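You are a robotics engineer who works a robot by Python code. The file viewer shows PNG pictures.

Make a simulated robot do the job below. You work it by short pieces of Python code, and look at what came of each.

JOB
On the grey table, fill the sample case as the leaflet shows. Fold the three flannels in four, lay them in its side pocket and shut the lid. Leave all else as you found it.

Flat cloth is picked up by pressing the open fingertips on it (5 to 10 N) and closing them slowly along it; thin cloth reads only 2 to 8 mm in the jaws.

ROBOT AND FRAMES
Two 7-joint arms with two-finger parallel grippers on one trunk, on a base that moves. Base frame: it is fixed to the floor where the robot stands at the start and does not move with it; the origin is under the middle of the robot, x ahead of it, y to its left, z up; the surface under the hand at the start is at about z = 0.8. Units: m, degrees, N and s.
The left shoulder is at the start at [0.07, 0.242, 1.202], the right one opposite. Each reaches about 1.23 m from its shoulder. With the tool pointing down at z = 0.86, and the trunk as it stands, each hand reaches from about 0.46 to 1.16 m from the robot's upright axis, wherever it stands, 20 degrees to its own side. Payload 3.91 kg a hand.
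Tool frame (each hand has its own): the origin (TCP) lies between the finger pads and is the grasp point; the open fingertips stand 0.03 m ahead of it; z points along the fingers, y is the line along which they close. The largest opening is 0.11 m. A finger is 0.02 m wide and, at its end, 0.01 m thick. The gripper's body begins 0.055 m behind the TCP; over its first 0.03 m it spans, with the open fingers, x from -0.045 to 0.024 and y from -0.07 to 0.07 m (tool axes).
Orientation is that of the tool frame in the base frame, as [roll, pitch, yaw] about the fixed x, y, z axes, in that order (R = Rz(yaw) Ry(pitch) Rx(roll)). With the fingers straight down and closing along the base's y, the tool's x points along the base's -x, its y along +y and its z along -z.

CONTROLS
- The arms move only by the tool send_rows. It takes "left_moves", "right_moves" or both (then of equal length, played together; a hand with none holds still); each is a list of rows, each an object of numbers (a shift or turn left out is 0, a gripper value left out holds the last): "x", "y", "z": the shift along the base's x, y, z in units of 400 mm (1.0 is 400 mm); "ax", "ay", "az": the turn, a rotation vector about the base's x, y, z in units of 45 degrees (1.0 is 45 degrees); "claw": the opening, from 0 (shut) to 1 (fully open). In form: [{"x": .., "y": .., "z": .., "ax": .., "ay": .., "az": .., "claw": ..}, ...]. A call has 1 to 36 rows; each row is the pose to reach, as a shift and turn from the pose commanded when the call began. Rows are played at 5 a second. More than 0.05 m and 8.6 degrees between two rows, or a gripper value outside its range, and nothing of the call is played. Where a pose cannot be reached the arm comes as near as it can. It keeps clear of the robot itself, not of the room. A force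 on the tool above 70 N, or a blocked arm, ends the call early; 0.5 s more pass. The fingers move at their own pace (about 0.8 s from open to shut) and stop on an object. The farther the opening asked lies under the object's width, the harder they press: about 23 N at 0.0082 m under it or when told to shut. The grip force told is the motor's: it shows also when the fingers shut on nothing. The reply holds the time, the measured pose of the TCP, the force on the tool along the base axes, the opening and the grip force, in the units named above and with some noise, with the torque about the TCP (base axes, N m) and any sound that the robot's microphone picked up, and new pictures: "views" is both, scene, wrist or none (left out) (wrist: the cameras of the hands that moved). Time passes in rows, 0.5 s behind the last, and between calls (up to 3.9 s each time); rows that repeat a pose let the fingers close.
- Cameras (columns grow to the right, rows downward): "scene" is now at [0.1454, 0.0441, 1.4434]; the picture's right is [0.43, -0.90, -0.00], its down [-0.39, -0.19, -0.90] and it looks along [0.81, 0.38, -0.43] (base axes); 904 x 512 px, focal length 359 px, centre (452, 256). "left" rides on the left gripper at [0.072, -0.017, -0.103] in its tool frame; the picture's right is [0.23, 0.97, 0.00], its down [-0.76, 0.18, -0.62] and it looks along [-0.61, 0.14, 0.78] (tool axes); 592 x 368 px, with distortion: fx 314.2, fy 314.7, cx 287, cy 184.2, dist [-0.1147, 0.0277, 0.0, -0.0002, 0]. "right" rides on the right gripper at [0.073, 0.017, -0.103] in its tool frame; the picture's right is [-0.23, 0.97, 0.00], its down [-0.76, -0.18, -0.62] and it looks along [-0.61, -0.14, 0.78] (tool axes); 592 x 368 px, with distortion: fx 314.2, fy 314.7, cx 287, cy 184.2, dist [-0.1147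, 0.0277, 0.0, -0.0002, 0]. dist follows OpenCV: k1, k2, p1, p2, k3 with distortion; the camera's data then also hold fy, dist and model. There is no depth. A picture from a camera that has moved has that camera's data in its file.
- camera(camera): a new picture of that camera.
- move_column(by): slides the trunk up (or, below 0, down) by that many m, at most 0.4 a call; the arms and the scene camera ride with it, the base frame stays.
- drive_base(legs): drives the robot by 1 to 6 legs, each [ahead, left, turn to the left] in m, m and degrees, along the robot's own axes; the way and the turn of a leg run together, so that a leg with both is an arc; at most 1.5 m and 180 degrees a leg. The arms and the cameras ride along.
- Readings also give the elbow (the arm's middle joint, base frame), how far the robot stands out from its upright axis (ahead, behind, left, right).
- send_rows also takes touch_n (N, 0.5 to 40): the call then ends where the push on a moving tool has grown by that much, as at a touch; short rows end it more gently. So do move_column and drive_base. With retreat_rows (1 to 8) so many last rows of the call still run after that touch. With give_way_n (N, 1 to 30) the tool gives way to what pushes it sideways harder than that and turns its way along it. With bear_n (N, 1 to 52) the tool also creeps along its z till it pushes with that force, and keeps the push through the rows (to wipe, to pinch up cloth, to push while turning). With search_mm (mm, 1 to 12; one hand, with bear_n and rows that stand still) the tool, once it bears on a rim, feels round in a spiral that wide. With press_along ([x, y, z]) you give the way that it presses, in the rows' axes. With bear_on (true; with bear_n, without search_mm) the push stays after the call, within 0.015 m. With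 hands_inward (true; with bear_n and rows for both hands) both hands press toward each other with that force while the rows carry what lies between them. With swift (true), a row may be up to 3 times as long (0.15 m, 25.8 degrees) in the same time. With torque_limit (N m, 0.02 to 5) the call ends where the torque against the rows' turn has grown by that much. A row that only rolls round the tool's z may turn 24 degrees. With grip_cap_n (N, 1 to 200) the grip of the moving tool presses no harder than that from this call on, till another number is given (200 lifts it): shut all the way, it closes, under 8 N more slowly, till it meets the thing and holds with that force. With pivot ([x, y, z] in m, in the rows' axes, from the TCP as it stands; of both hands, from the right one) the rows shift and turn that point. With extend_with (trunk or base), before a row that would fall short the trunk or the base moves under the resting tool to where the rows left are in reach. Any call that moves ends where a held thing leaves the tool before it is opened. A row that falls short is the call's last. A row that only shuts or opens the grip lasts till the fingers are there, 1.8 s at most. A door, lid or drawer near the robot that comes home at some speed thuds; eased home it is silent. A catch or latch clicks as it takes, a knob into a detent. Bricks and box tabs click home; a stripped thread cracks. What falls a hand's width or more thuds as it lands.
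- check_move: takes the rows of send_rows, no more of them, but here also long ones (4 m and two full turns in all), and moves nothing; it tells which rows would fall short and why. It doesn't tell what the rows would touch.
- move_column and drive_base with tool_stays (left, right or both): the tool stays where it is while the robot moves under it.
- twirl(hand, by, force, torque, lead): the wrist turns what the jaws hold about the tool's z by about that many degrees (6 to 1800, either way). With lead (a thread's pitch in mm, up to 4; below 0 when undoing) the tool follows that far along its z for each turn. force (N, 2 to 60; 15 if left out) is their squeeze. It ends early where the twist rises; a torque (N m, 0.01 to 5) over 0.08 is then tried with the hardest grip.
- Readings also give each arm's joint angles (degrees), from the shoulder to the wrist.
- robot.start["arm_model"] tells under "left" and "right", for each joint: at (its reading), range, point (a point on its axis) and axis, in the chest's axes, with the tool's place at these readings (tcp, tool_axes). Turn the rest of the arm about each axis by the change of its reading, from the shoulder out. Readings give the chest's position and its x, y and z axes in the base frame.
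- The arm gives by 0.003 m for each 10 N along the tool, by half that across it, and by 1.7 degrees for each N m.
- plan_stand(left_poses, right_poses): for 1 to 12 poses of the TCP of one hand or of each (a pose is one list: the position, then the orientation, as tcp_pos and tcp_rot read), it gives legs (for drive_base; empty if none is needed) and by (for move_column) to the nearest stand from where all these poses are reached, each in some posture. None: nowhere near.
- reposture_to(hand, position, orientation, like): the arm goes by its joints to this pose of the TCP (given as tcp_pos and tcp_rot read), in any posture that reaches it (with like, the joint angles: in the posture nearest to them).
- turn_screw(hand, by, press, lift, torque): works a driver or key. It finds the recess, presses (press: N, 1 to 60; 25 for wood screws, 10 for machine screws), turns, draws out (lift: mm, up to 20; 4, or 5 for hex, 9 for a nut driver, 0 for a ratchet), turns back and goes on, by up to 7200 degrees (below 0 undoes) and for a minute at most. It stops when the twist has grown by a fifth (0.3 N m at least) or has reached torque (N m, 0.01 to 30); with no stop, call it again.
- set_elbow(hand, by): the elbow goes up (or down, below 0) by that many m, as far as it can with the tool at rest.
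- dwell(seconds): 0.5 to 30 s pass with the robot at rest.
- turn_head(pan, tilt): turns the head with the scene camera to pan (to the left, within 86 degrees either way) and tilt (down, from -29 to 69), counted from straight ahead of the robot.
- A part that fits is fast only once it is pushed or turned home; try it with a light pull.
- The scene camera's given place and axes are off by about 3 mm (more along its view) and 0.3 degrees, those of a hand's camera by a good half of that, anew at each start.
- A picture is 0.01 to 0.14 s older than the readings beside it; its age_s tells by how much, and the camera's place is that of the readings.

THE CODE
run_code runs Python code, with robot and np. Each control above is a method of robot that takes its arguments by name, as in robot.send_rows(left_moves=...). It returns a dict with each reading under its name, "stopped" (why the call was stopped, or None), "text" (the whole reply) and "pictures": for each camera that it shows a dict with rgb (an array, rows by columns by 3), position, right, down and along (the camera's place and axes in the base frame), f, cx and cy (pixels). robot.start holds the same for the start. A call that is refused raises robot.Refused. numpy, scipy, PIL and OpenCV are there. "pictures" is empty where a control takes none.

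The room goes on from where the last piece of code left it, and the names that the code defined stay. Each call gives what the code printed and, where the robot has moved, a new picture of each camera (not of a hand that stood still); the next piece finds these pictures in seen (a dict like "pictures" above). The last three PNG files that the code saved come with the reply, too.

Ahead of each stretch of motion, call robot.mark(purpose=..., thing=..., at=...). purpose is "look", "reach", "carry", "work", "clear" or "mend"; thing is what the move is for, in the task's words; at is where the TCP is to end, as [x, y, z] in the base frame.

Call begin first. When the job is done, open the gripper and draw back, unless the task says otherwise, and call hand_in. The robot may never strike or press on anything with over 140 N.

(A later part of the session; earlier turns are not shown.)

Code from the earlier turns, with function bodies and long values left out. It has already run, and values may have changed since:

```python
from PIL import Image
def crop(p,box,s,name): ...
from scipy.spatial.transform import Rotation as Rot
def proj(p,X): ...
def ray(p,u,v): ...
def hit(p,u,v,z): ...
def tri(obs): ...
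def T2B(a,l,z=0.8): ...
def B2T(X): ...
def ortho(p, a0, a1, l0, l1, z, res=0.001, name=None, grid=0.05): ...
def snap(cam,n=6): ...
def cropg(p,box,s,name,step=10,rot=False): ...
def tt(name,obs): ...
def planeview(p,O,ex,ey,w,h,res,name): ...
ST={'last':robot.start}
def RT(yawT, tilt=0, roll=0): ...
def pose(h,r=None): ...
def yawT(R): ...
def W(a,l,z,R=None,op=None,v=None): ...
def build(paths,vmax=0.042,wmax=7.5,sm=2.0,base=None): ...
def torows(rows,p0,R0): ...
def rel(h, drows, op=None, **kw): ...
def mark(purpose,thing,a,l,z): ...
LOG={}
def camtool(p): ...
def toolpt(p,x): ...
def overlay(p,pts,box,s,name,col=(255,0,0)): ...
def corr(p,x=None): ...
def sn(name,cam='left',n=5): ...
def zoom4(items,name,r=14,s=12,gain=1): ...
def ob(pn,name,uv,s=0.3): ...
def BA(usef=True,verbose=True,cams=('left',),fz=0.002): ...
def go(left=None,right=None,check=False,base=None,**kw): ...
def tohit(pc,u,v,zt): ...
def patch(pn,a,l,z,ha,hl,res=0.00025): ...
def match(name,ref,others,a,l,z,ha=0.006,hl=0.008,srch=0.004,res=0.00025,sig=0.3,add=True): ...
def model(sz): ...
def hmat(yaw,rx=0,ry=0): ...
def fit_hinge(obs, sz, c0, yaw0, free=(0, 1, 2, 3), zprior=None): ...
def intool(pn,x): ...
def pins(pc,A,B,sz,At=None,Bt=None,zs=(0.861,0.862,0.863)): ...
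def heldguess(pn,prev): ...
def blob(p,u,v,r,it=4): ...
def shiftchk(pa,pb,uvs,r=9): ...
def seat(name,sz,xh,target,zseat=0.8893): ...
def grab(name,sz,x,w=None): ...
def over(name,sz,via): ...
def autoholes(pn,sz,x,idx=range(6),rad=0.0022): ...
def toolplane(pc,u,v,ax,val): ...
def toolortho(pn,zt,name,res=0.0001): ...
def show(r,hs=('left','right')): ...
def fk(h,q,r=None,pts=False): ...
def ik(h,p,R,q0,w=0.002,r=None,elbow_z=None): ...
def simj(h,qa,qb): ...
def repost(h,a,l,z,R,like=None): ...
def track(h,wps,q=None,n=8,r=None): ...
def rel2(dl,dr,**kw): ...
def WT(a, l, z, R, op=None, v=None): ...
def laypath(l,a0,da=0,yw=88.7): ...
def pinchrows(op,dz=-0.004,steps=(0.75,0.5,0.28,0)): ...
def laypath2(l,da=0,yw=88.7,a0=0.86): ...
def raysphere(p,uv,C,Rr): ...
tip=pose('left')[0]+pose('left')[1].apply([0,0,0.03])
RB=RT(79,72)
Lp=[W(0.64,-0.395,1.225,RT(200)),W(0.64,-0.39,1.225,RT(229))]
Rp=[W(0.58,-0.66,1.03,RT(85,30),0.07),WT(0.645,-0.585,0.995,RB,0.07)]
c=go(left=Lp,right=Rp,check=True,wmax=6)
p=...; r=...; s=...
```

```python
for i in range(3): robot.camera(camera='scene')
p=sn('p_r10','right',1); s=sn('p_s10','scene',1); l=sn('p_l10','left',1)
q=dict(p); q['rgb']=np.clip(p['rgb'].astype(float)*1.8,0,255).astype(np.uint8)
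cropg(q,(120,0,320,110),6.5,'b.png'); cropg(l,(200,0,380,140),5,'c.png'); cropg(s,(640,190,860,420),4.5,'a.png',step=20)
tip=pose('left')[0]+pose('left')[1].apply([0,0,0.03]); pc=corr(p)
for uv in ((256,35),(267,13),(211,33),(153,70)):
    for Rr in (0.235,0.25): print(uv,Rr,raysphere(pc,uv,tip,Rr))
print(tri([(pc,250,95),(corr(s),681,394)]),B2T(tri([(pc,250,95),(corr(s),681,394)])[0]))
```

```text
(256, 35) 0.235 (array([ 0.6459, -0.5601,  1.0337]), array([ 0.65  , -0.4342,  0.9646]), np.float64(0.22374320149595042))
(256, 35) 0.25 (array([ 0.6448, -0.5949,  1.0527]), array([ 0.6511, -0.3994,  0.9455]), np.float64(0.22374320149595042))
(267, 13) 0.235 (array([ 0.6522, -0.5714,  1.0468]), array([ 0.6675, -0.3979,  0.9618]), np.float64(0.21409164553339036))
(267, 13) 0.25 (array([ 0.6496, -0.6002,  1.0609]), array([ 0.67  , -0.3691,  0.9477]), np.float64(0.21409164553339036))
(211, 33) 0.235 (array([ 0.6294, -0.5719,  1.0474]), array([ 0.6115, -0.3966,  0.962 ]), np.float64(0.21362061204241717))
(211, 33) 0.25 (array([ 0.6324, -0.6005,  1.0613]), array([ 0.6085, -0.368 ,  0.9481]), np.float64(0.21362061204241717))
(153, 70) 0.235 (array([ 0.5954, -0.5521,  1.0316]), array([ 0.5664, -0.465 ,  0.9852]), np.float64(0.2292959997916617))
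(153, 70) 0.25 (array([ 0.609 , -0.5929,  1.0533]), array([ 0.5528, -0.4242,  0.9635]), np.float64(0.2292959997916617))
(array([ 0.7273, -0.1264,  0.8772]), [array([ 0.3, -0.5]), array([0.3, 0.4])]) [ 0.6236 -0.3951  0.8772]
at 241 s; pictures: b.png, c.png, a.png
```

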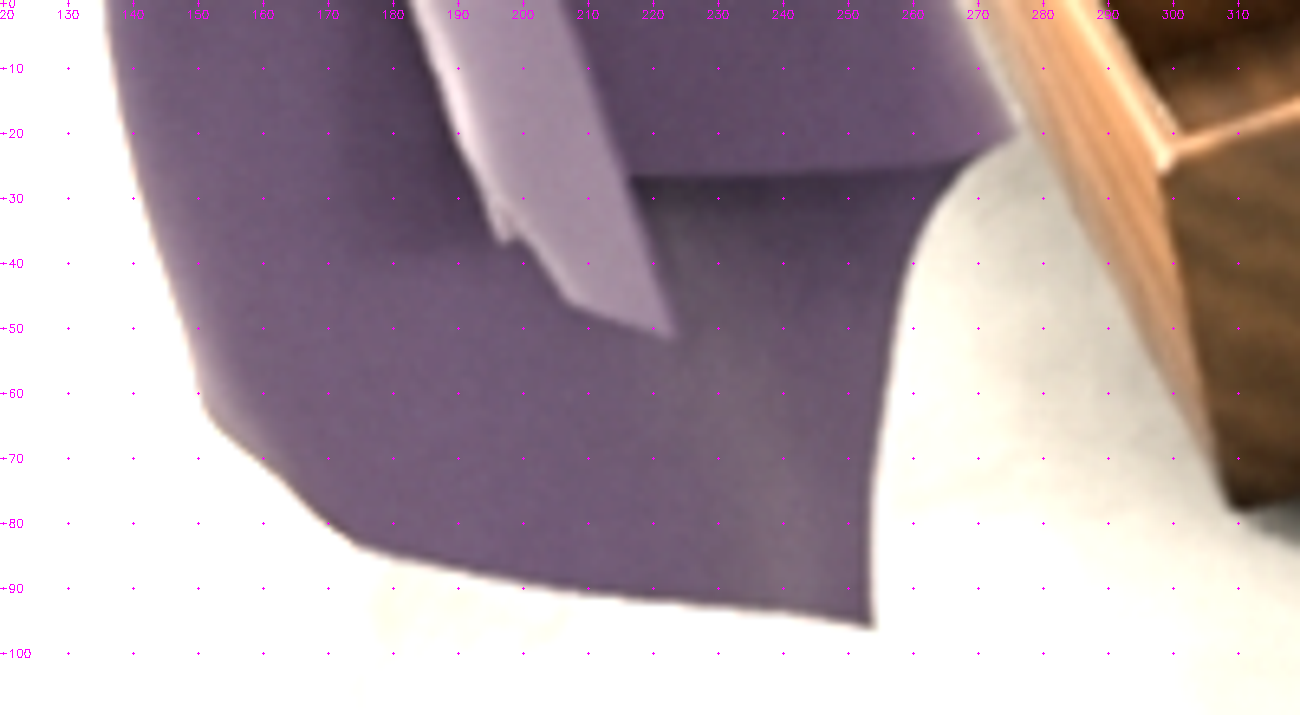

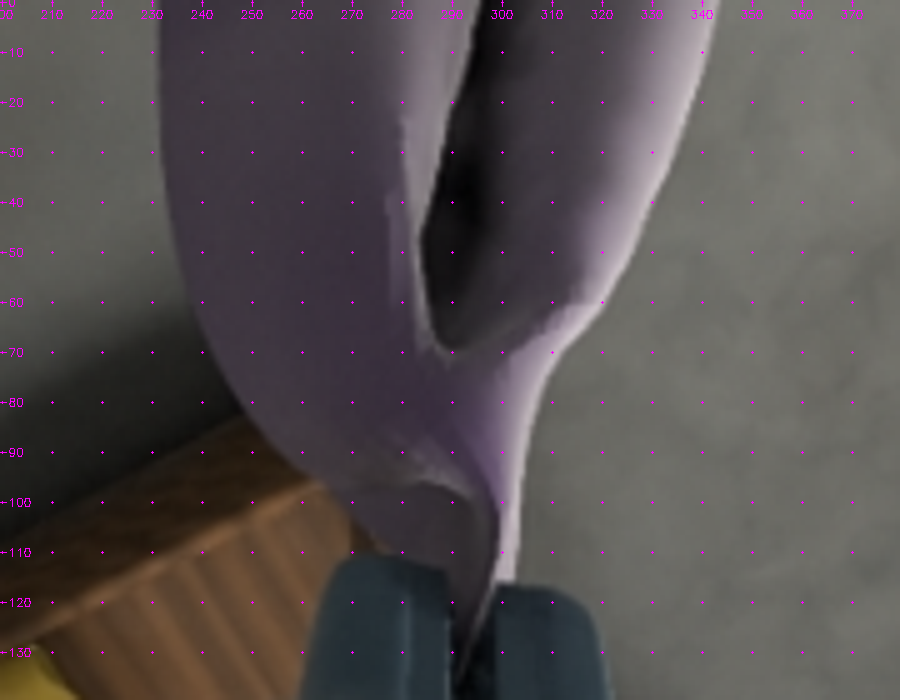

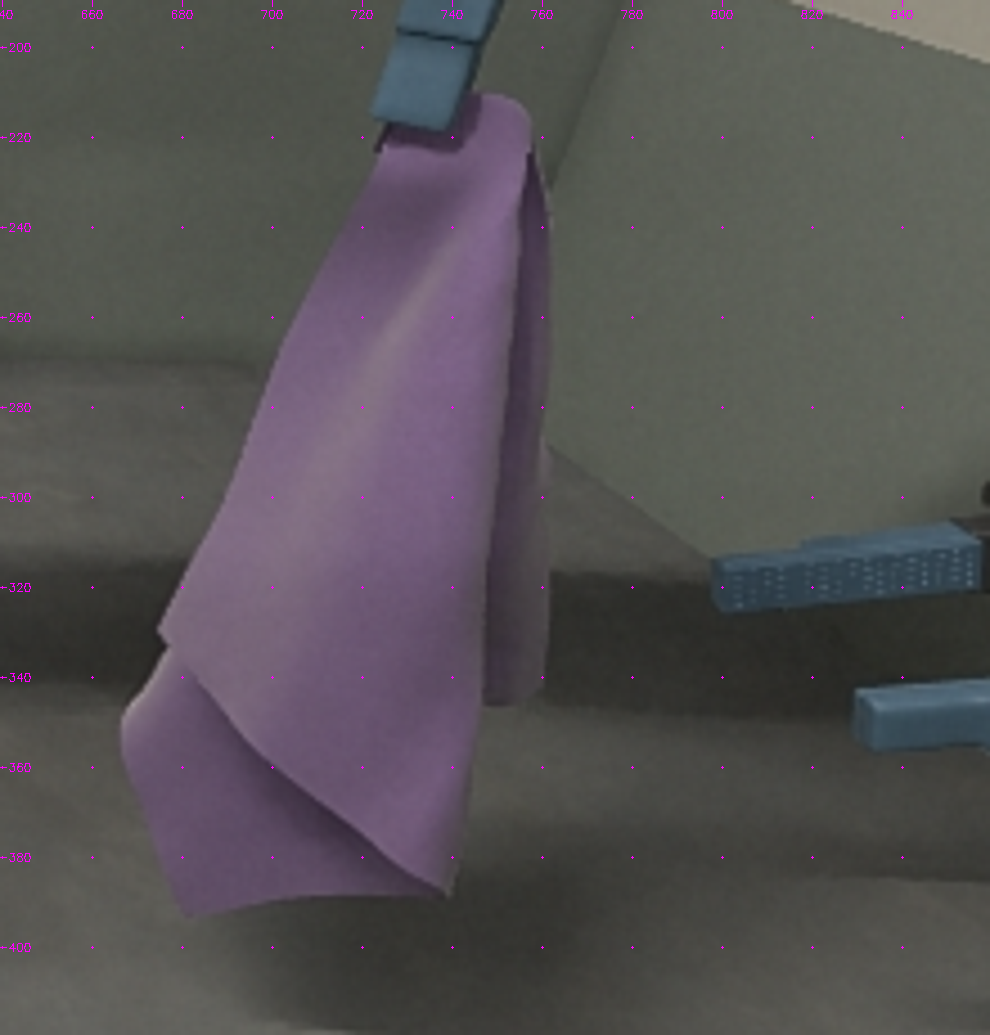

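```python
r=robot.dwell(seconds=5); ST['last']=r
ims=[];ims2=[]
for i in range(4):
    p=sn('p_r10','right',1); s=sn('p_s10','scene',1)
    ims.append(np.array(Image.fromarray(np.clip(p['rgb'].astype(float)*1.8,0,255).astype(np.uint8)).crop((120,0,320,110)).resize((600,330),Image.BICUBIC)))
    ims2.append(np.array(Image.fromarray(s['rgb']).crop((660,280,790,400)).resize((390,360),Image.BICUBIC)))
    print(p['r']['taken'],s['r']['taken'])
Image.fromarray(np.vstack([np.hstack(ims[:2]),np.hstack(ims[2:])])).save('b.png'); Image.fromarray(np.hstack(ims2)).save('a.png')
```

```text
at 246 s; pictures: scene, b.png, a.png
```

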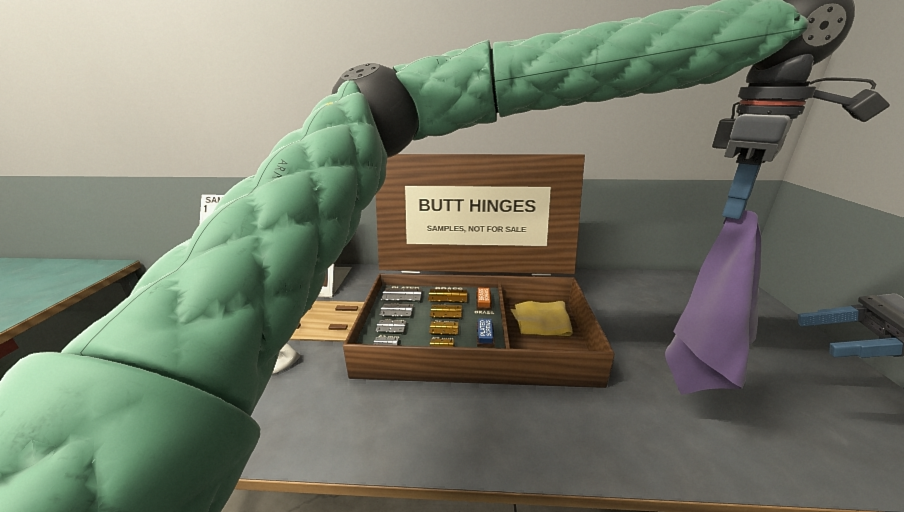

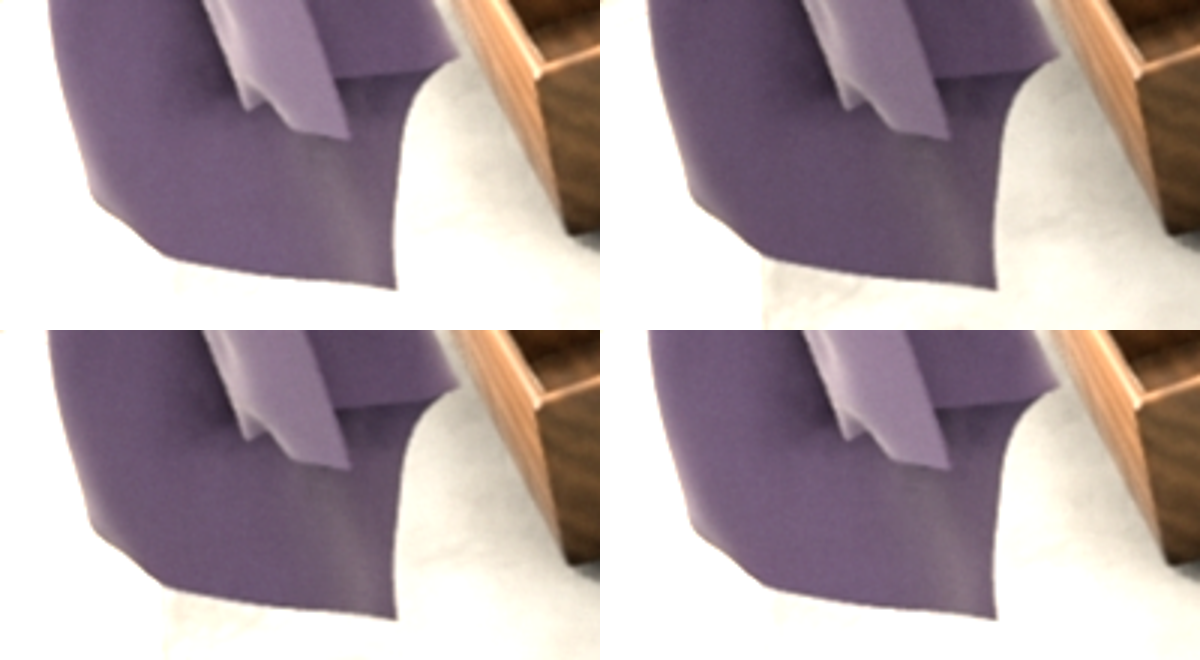

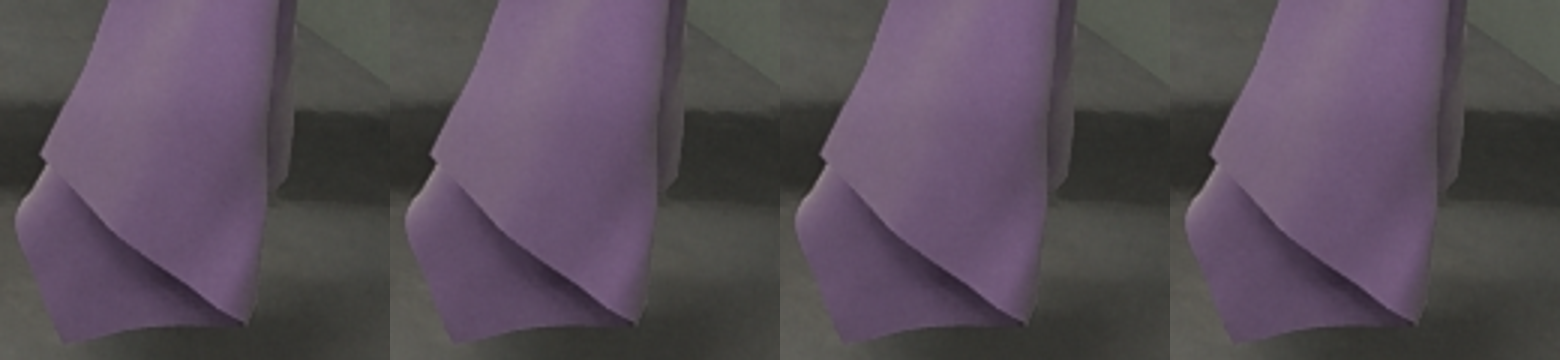

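```python
p=sn('p_r10','right',4); s=sn('p_s10','scene',4); pc=corr(p); sc=corr(s)
q=dict(p); q['rgb']=np.clip(p['rgb'].astype(float)*1.8,0,255).astype(np.uint8)
cropg(q,(170,0,290,70),10,'b.png'); 
q=dict(s); q['rgb']=np.clip(s['rgb'].astype(float)*1.8,0,255).astype(np.uint8)
cropg(q,(730,290,780,360),12,'a.png',step=5)
for a,b in [((236.3,46),(755.5,340)),((217.5,43.5),(755.5,340)),((217.5,43.5),(751,345)),((236.3,46),(751,345))]:
    X,e=tri([(pc,*a),(sc,*b)]); print(a,b,B2T(X),e,np.linalg.norm(X-tip))
for uv in ((236.3,46),(217.5,43.5),(202,36),(273,19)):
    print(uv,raysphere(pc,uv,tip,0.245),raysphere(pc,uv,tip,0.255)[1])
```

```text
(236.3, 46) (755.5, 340) [ 0.6329 -0.486   0.9903] [array([-0.1,  0.1]), array([-0. , -0.1])] 0.2264926254264988
(217.5, 43.5) (755.5, 340) [ 0.623  -0.4792  0.9952] [array([ 1.6, -3.1]), array([1.1, 1.4])] 0.21981309949511812
(217.5, 43.5) (751, 345) [ 0.6205 -0.4712  0.9895] [array([ 0.2, -0.4]), array([0.1, 0.2])] 0.22218363604474436
(236.3, 46) (751, 345) [ 0.6308 -0.4782  0.9843] [array([-1.5,  2.9]), array([-1. , -1.4])] 0.228890739612043
(236.3, 46) (array([ 0.6371, -0.5829,  1.0448]), array([ 0.6301, -0.4173,  0.9519]), np.float64(0.2258416218110025)) [ 0.6292 -0.3969  0.9404]
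(217.5, 43.5) (array([ 0.6315, -0.587 ,  1.0504]), array([ 0.6134, -0.4005,  0.9518]), np.float64(0.2209482757369647)) [ 0.6116 -0.3816  0.9418]
(202, 36) (array([ 0.6284, -0.5915,  1.0571]), array([ 0.6001, -0.3786,  0.9537]), np.float64(0.2140284651796434)) [ 0.5978 -0.3612  0.9453]
(273, 19) (array([ 0.6521, -0.5883,  1.0524]), array([ 0.6718, -0.3939,  0.9522]), np.float64(0.21902591618571213)) [ 0.6736 -0.3755  0.9427]
at 246 s; pictures: b.png, a.png
```

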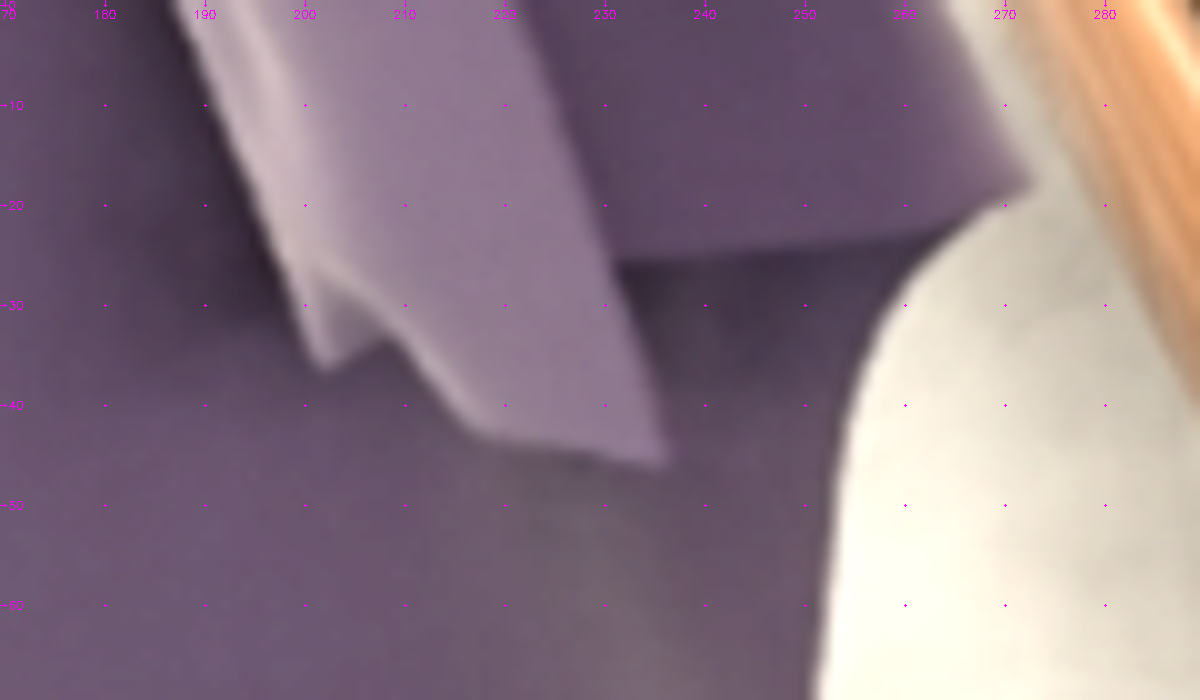

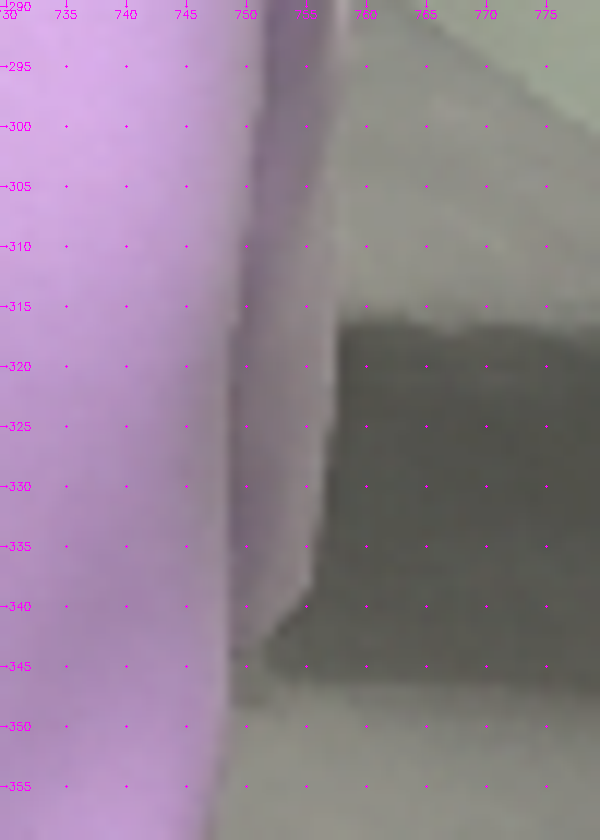

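```python
RB=RT(100,72)
Rp=[WT(0.634,-0.515,1.013,RB,0.05,v=0.025),WT(0.626,-0.464,0.997,RB,v=0.015)]
c=go(right=Rp,check=True)
if 'every row' in c['text']:
    mark('mend','purple flannel',0.63,-0.49,1.005)
    r=go(right=Rp,wmax=5); print(r['right_elbow'])
    p=sn('p_r11','right',2); s=sn('p_s11','scene',2); cropg(s,(640,260,860,420),4.5,'a.png',step=20); cropg(p,(100,0,500,260),3,'b.png',step=20)
```

```text
9 rows every row is in reach
t=247.9 right T [ 0.631  -0.4915  1.0066] yawT 100.10 zT [-0.169  0.936 -0.309] F [1.5 0.3 1.4] M [-0.19  0.04  0.23] op 0.0495 g 0.0 q [80.5, 50.4, -80.9, 88.5, -24.8, 85.8, -87.4]
[0.439, -0.636, 1.067]
at 248 s; pictures: scene, right, a.png, b.png
```

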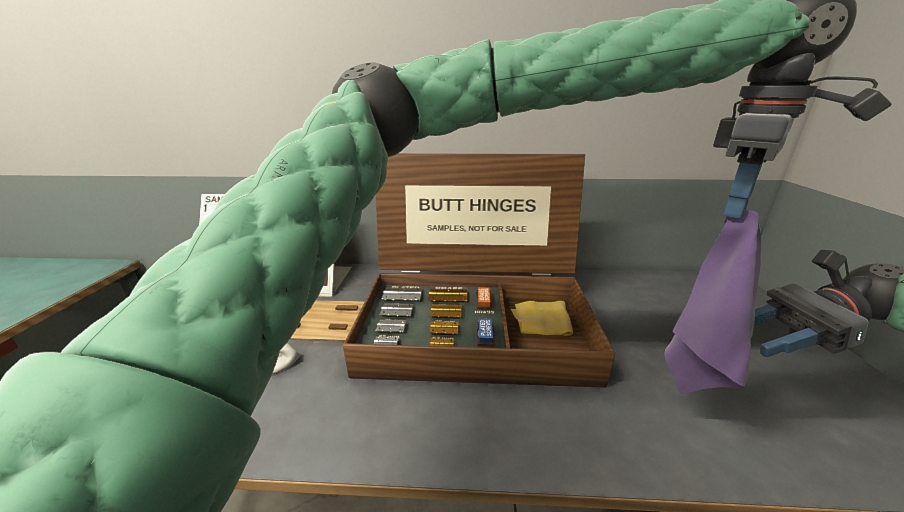

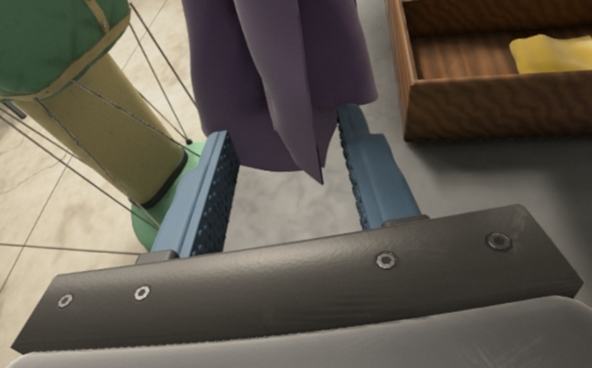

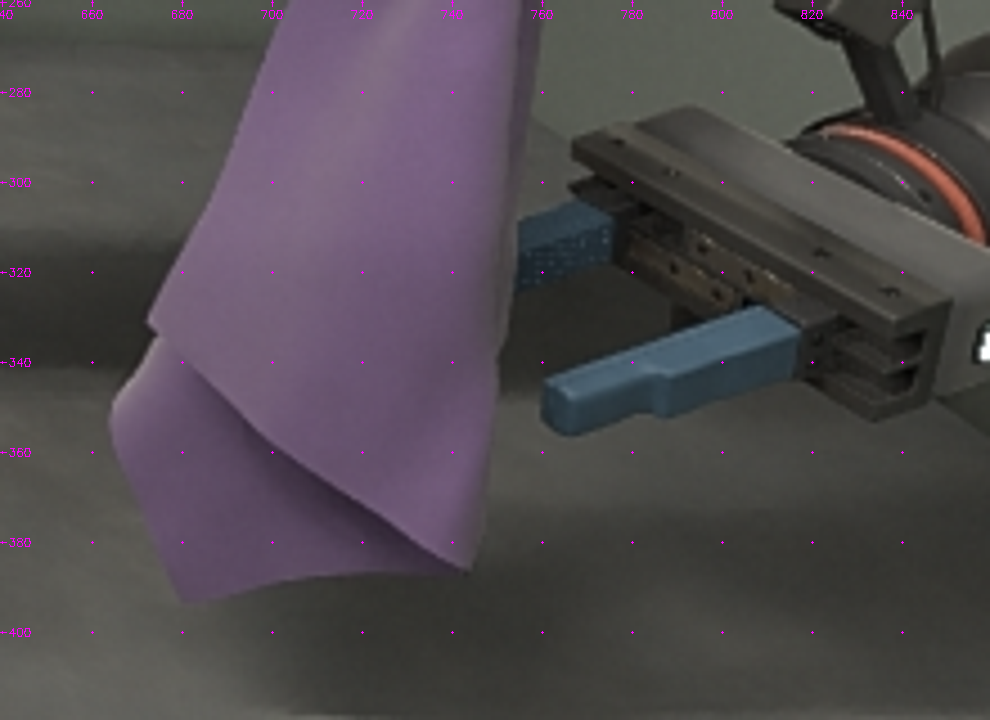

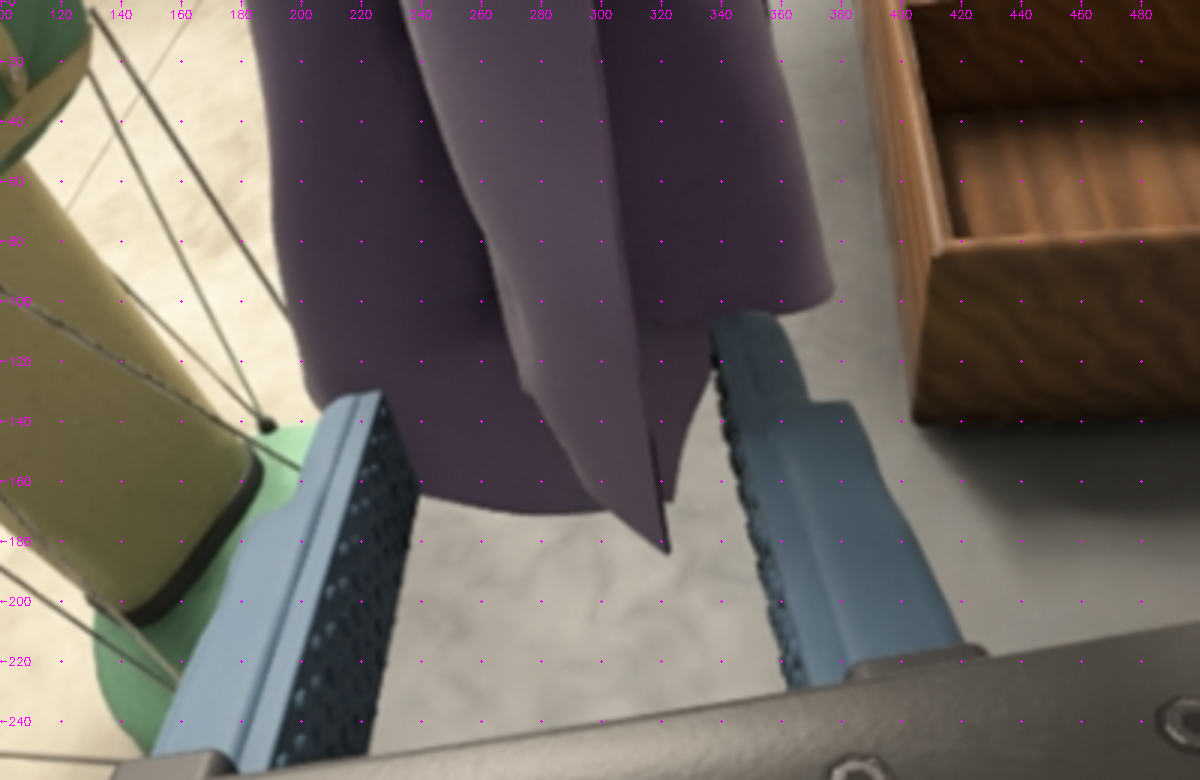

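```python
p=sn('p_r11','right',1); pc=corr(p)
X,e=tri([(pc,322.5,184),(corr(LOG['p_r10']),236.3,46),(corr(LOG['p_s10']),755.5,340)]); t,Rr=pose('right'); loc=Rr.inv().apply(X-t); print(B2T(X),e,loc)
if loc[2]<0.022 and -0.025<loc[0]<0.008:
    r=rel2(None,[(0,0,0,0)])
    p=sn('p_r12','right',1); s=sn('p_s12','scene',1)
```

```text
[ 0.6369 -0.4875  0.9892] [array([-12.3,  -0.2]), array([6.3, 0.6]), array([-1.1, -1.1])] [-0.0156  0.0065  0.0081]
t=249.1 right T [ 0.6311 -0.4923  1.0065] yawT 99.90 zT [-0.169  0.937 -0.306] F [ 1.4 -0.   1.4] M [-0.16  0.02  0.19] op 0.002 g 23.0 q [80.3, 50.4, -80.8, 88.3, -24.6, 85.9, -87.4]
at 249 s; pictures: scene, right
```

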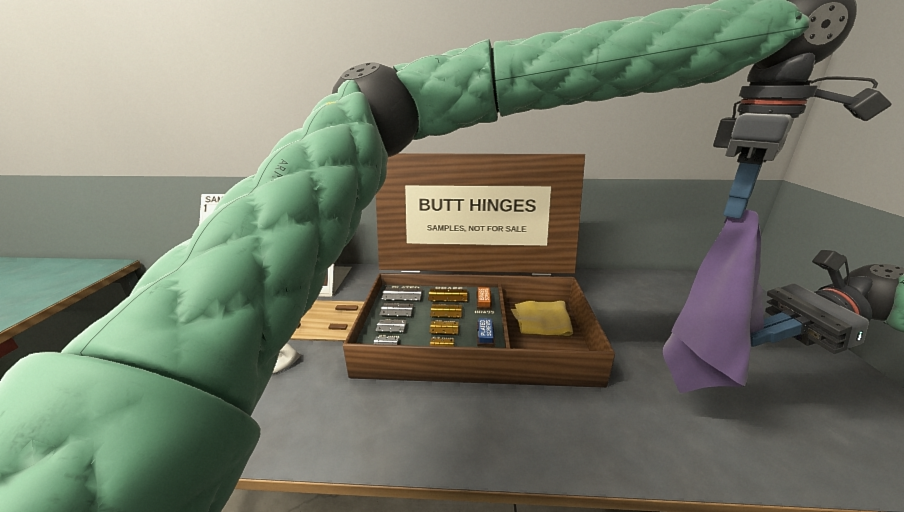

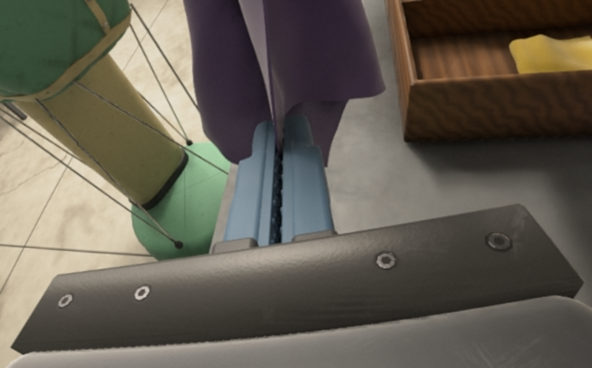

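```python
RA=RT(240); RB=RT(90,22)
Lp=[WT(0.70,-0.40,1.15,RT(235),v=0.025),WT(0.78,-0.415,1.085,RA,v=0.025)]
Rp=[WT(0.695,-0.56,1.03,RT(95,48)),WT(0.78,-0.63,1.085,RB)]
c=go(left=Lp,right=Rp,check=True,wmax=5)
if 'every row' in c['text']:
    mark('work','purple flannel',0.78,-0.415,1.115)
    r=go(left=Lp,right=Rp,wmax=5,hold=5); print(r['left_elbow'],r['right_elbow'])
    sn('p_r13','right',1); sn('p_l13','left',1); s=sn('p_s13','scene',1); cropg(s,(600,200,860,420),4.5,'a.png',step=20)
```

```text
13 rows every row is in reach
t=253.1 left T [ 0.7802 -0.4151  1.1149] yawT 239.90 zT [-0.002  0.003 -1.   ] F [0.1 0.2 0.5] M [-0.04  0.01 -0.01] op 0.0025 g 23.3 q [106.2, 13.2, -94.2, 73.2, 104.8, -93.9, 142.3]
t=253.1 right T [ 0.7802 -0.6408  1.1134] yawT 90.20 zT [ 0.002  0.375 -0.927] F [1.1 0.3 0.4] M [-0.07  0.15  0.09] op 0.002 g 23.5 q [102.8, 36.5, -93.3, 61.6, -61.2, 96.3, -84.5]
[0.584, 0.33, 1.271] [0.516, -0.534, 1.223]
at 253 s; pictures: scene, right, left, a.png
```

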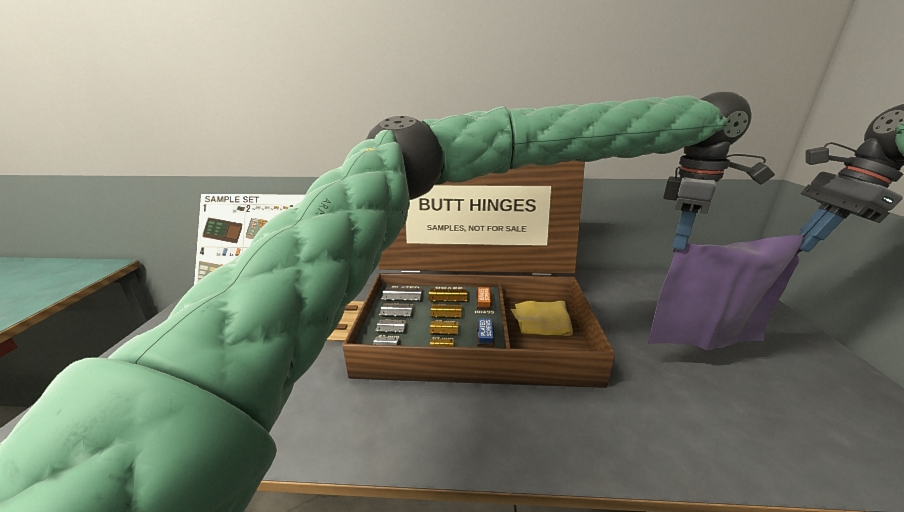

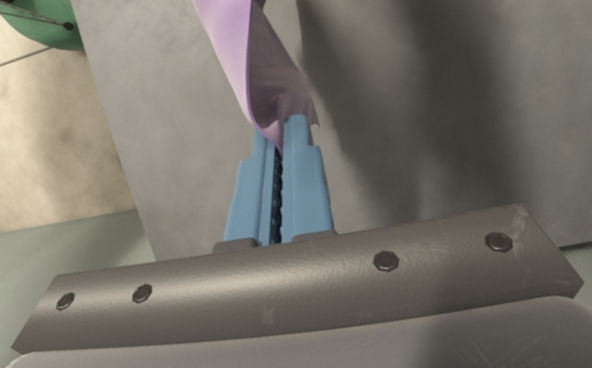

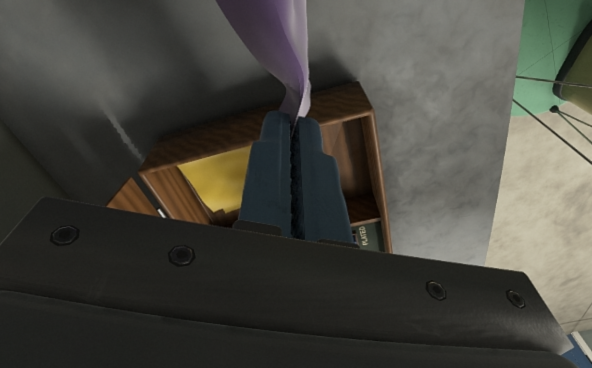

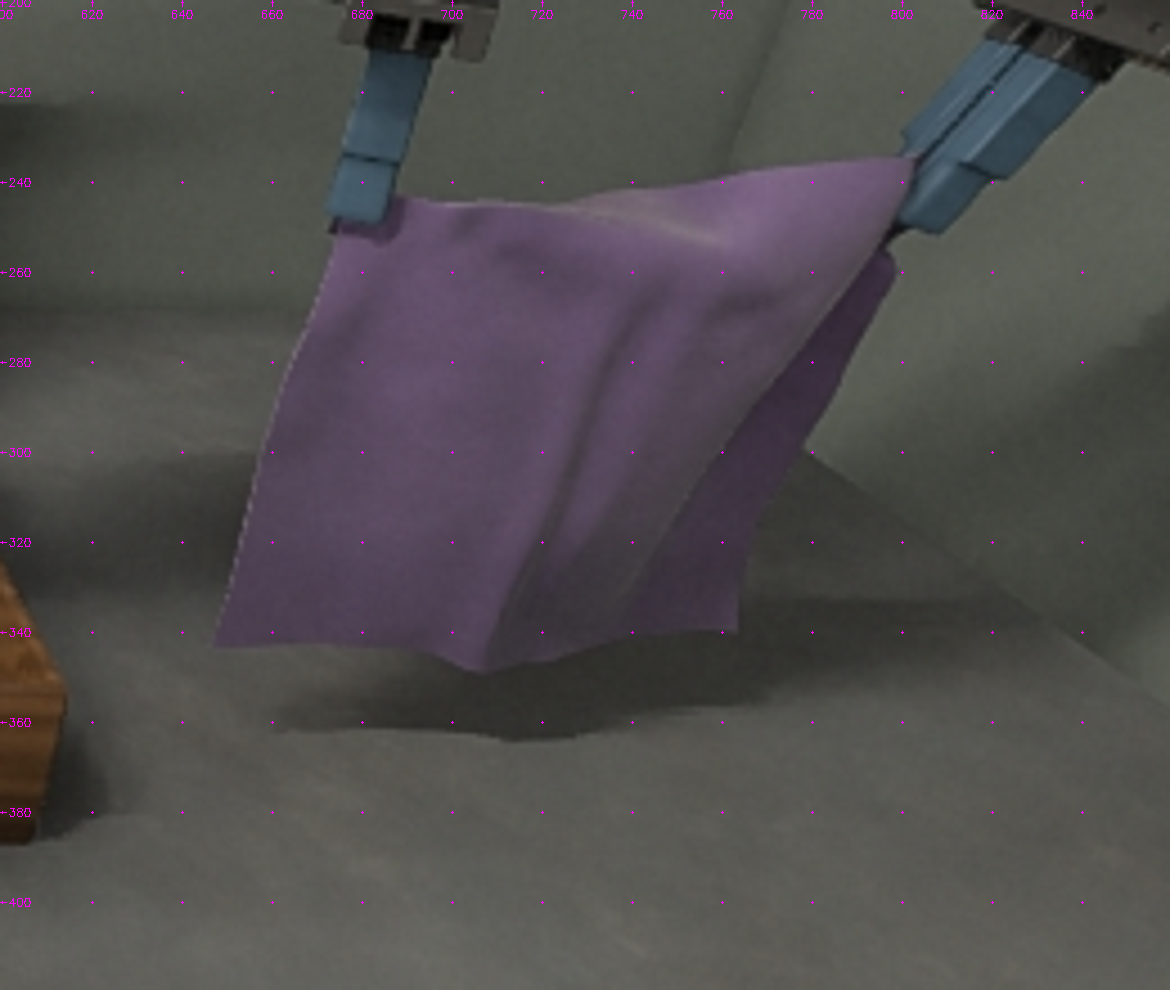

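```python
print(pose('left')); print(pose('right'))
from PIL import Image
for c in ('scene','left','right'):
    p=robot.camera(camera=c)['pictures'][c]
    Image.fromarray(p['rgb']).resize((p['rgb'].shape[1]*2,p['rgb'].shape[0]*2),Image.LANCZOS).save(f'/tmp/now_{c}.png')
```

```text
(array([ 0.8797, -0.0849,  1.1149]), Rotation.from_matrix(array([[-0.1323, -0.9912, -0.0032],
                            [-0.9912,  0.1322,  0.0022],
                            [-0.0017,  0.0035, -1.    ]])))
(array([ 0.966 , -0.2935,  1.1134]), Rotation.from_matrix(array([[-0.3578,  0.923 , -0.1413],
                            [ 0.8554,  0.3847,  0.3469],
                            [ 0.3746,  0.0032, -0.9272]])))
at 255 s; pictures: now_scene.png, now_left.png, now_right.png
```

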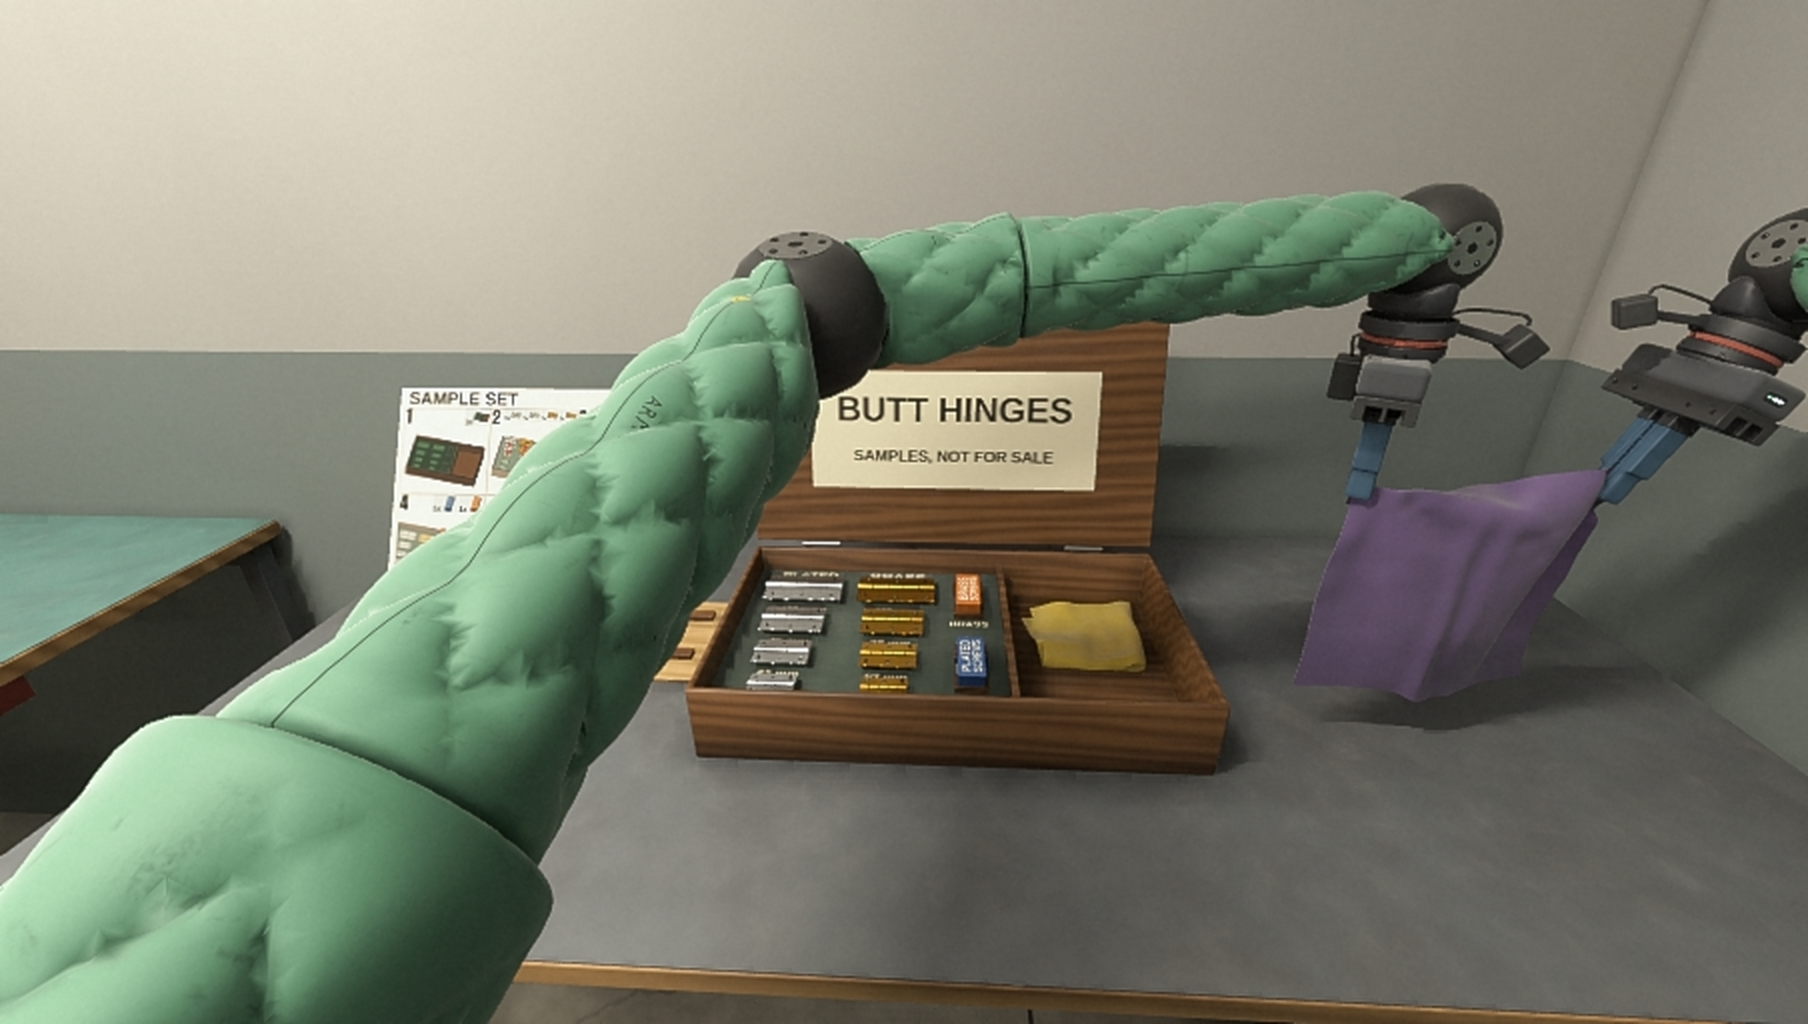

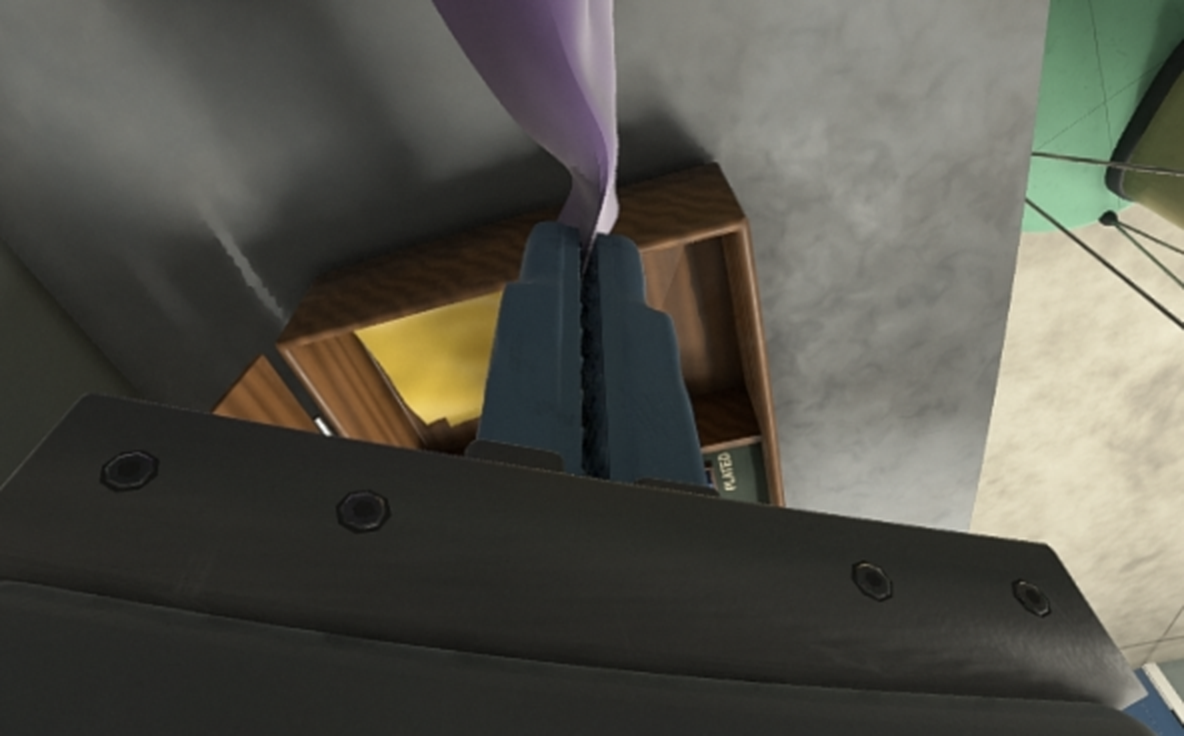

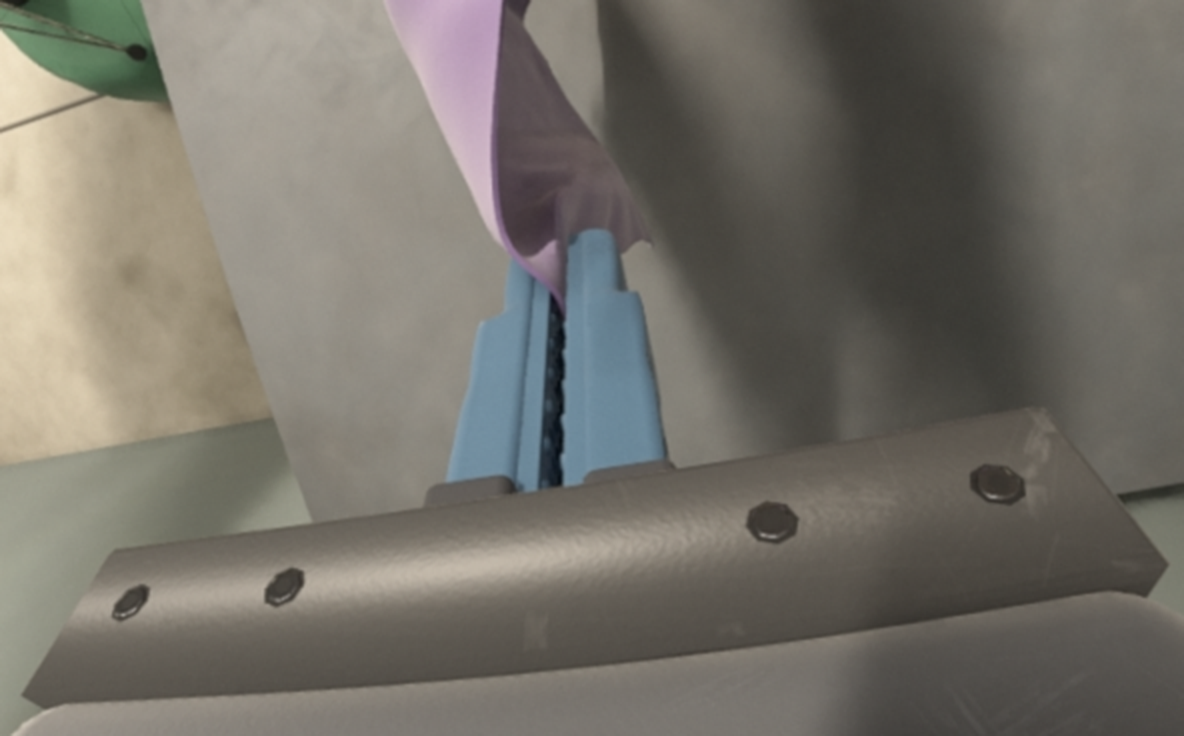

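```python
p=sn('p_hang','scene',3)
cropg(p,(630,215,830,375),6,'/tmp/a.png',step=20)
pc=corr(p)
def plane_a(pc,u,v,a):
    X0=np.array(pc['position']); X1=np.array(hit(pc,u,v,0.8))
    return X0,X1
print(plane_a(pc,647,342,0.78))
```

```text
(array([0.1499, 0.0359, 1.3646]), array([ 0.9683, -0.091 ,  0.8   ]))
at 255 s; pictures: a.png
```

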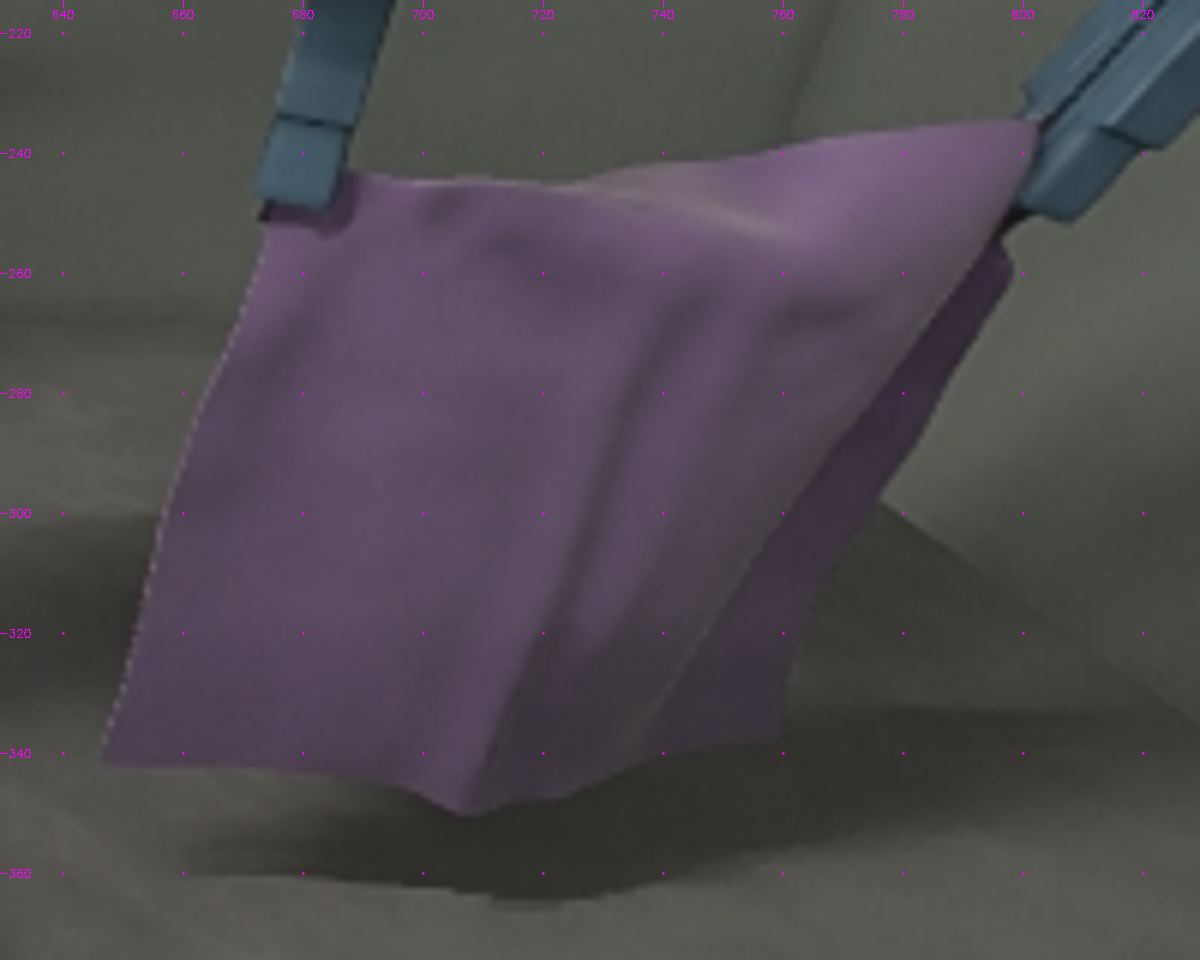

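```python
LAX=T2B(0,1,0)
def lean(R,deg): return Rot.from_rotvec(np.radians(deg)*LAX)*R
RL=RT(240); RR=RT(90,22)
mark('work','purple flannel: drape it on the table for the first fold',0.62,-0.415,0.95)
r=go(left=[WT(0.78,-0.415,1.062,RL,v=0.012)],right=[WT(0.78,-0.643,1.062,RR,v=0.012)],hold=3)
p=sn('p_hang2','scene',2)
cropg(p,(630,215,830,375),6,'/tmp/a.png',step=20)
```

```text
t=257.0 left T [ 0.78   -0.415   1.0922] yawT 239.90 zT [-0.002  0.003 -1.   ] F [ 0.4 -1.1  0.4] M [ 0.03  0.05 -0.01] op 0.0025 g 23.5 q [104.8, 13.6, -94.5, 74.2, 103.7, -92.8, 142.8]
t=257.0 right T [ 0.78   -0.654   1.0895] yawT 90.10 zT [ 0.003  0.376 -0.927] F [ 0.8  0.4 -0.1] M [0.03 0.12 0.09] op 0.002 g 23.3 q [101.3, 36.9, -93.4, 61.0, -62.0, 95.5, -86.0]
at 257 s; pictures: scene, right, left, a.png
```

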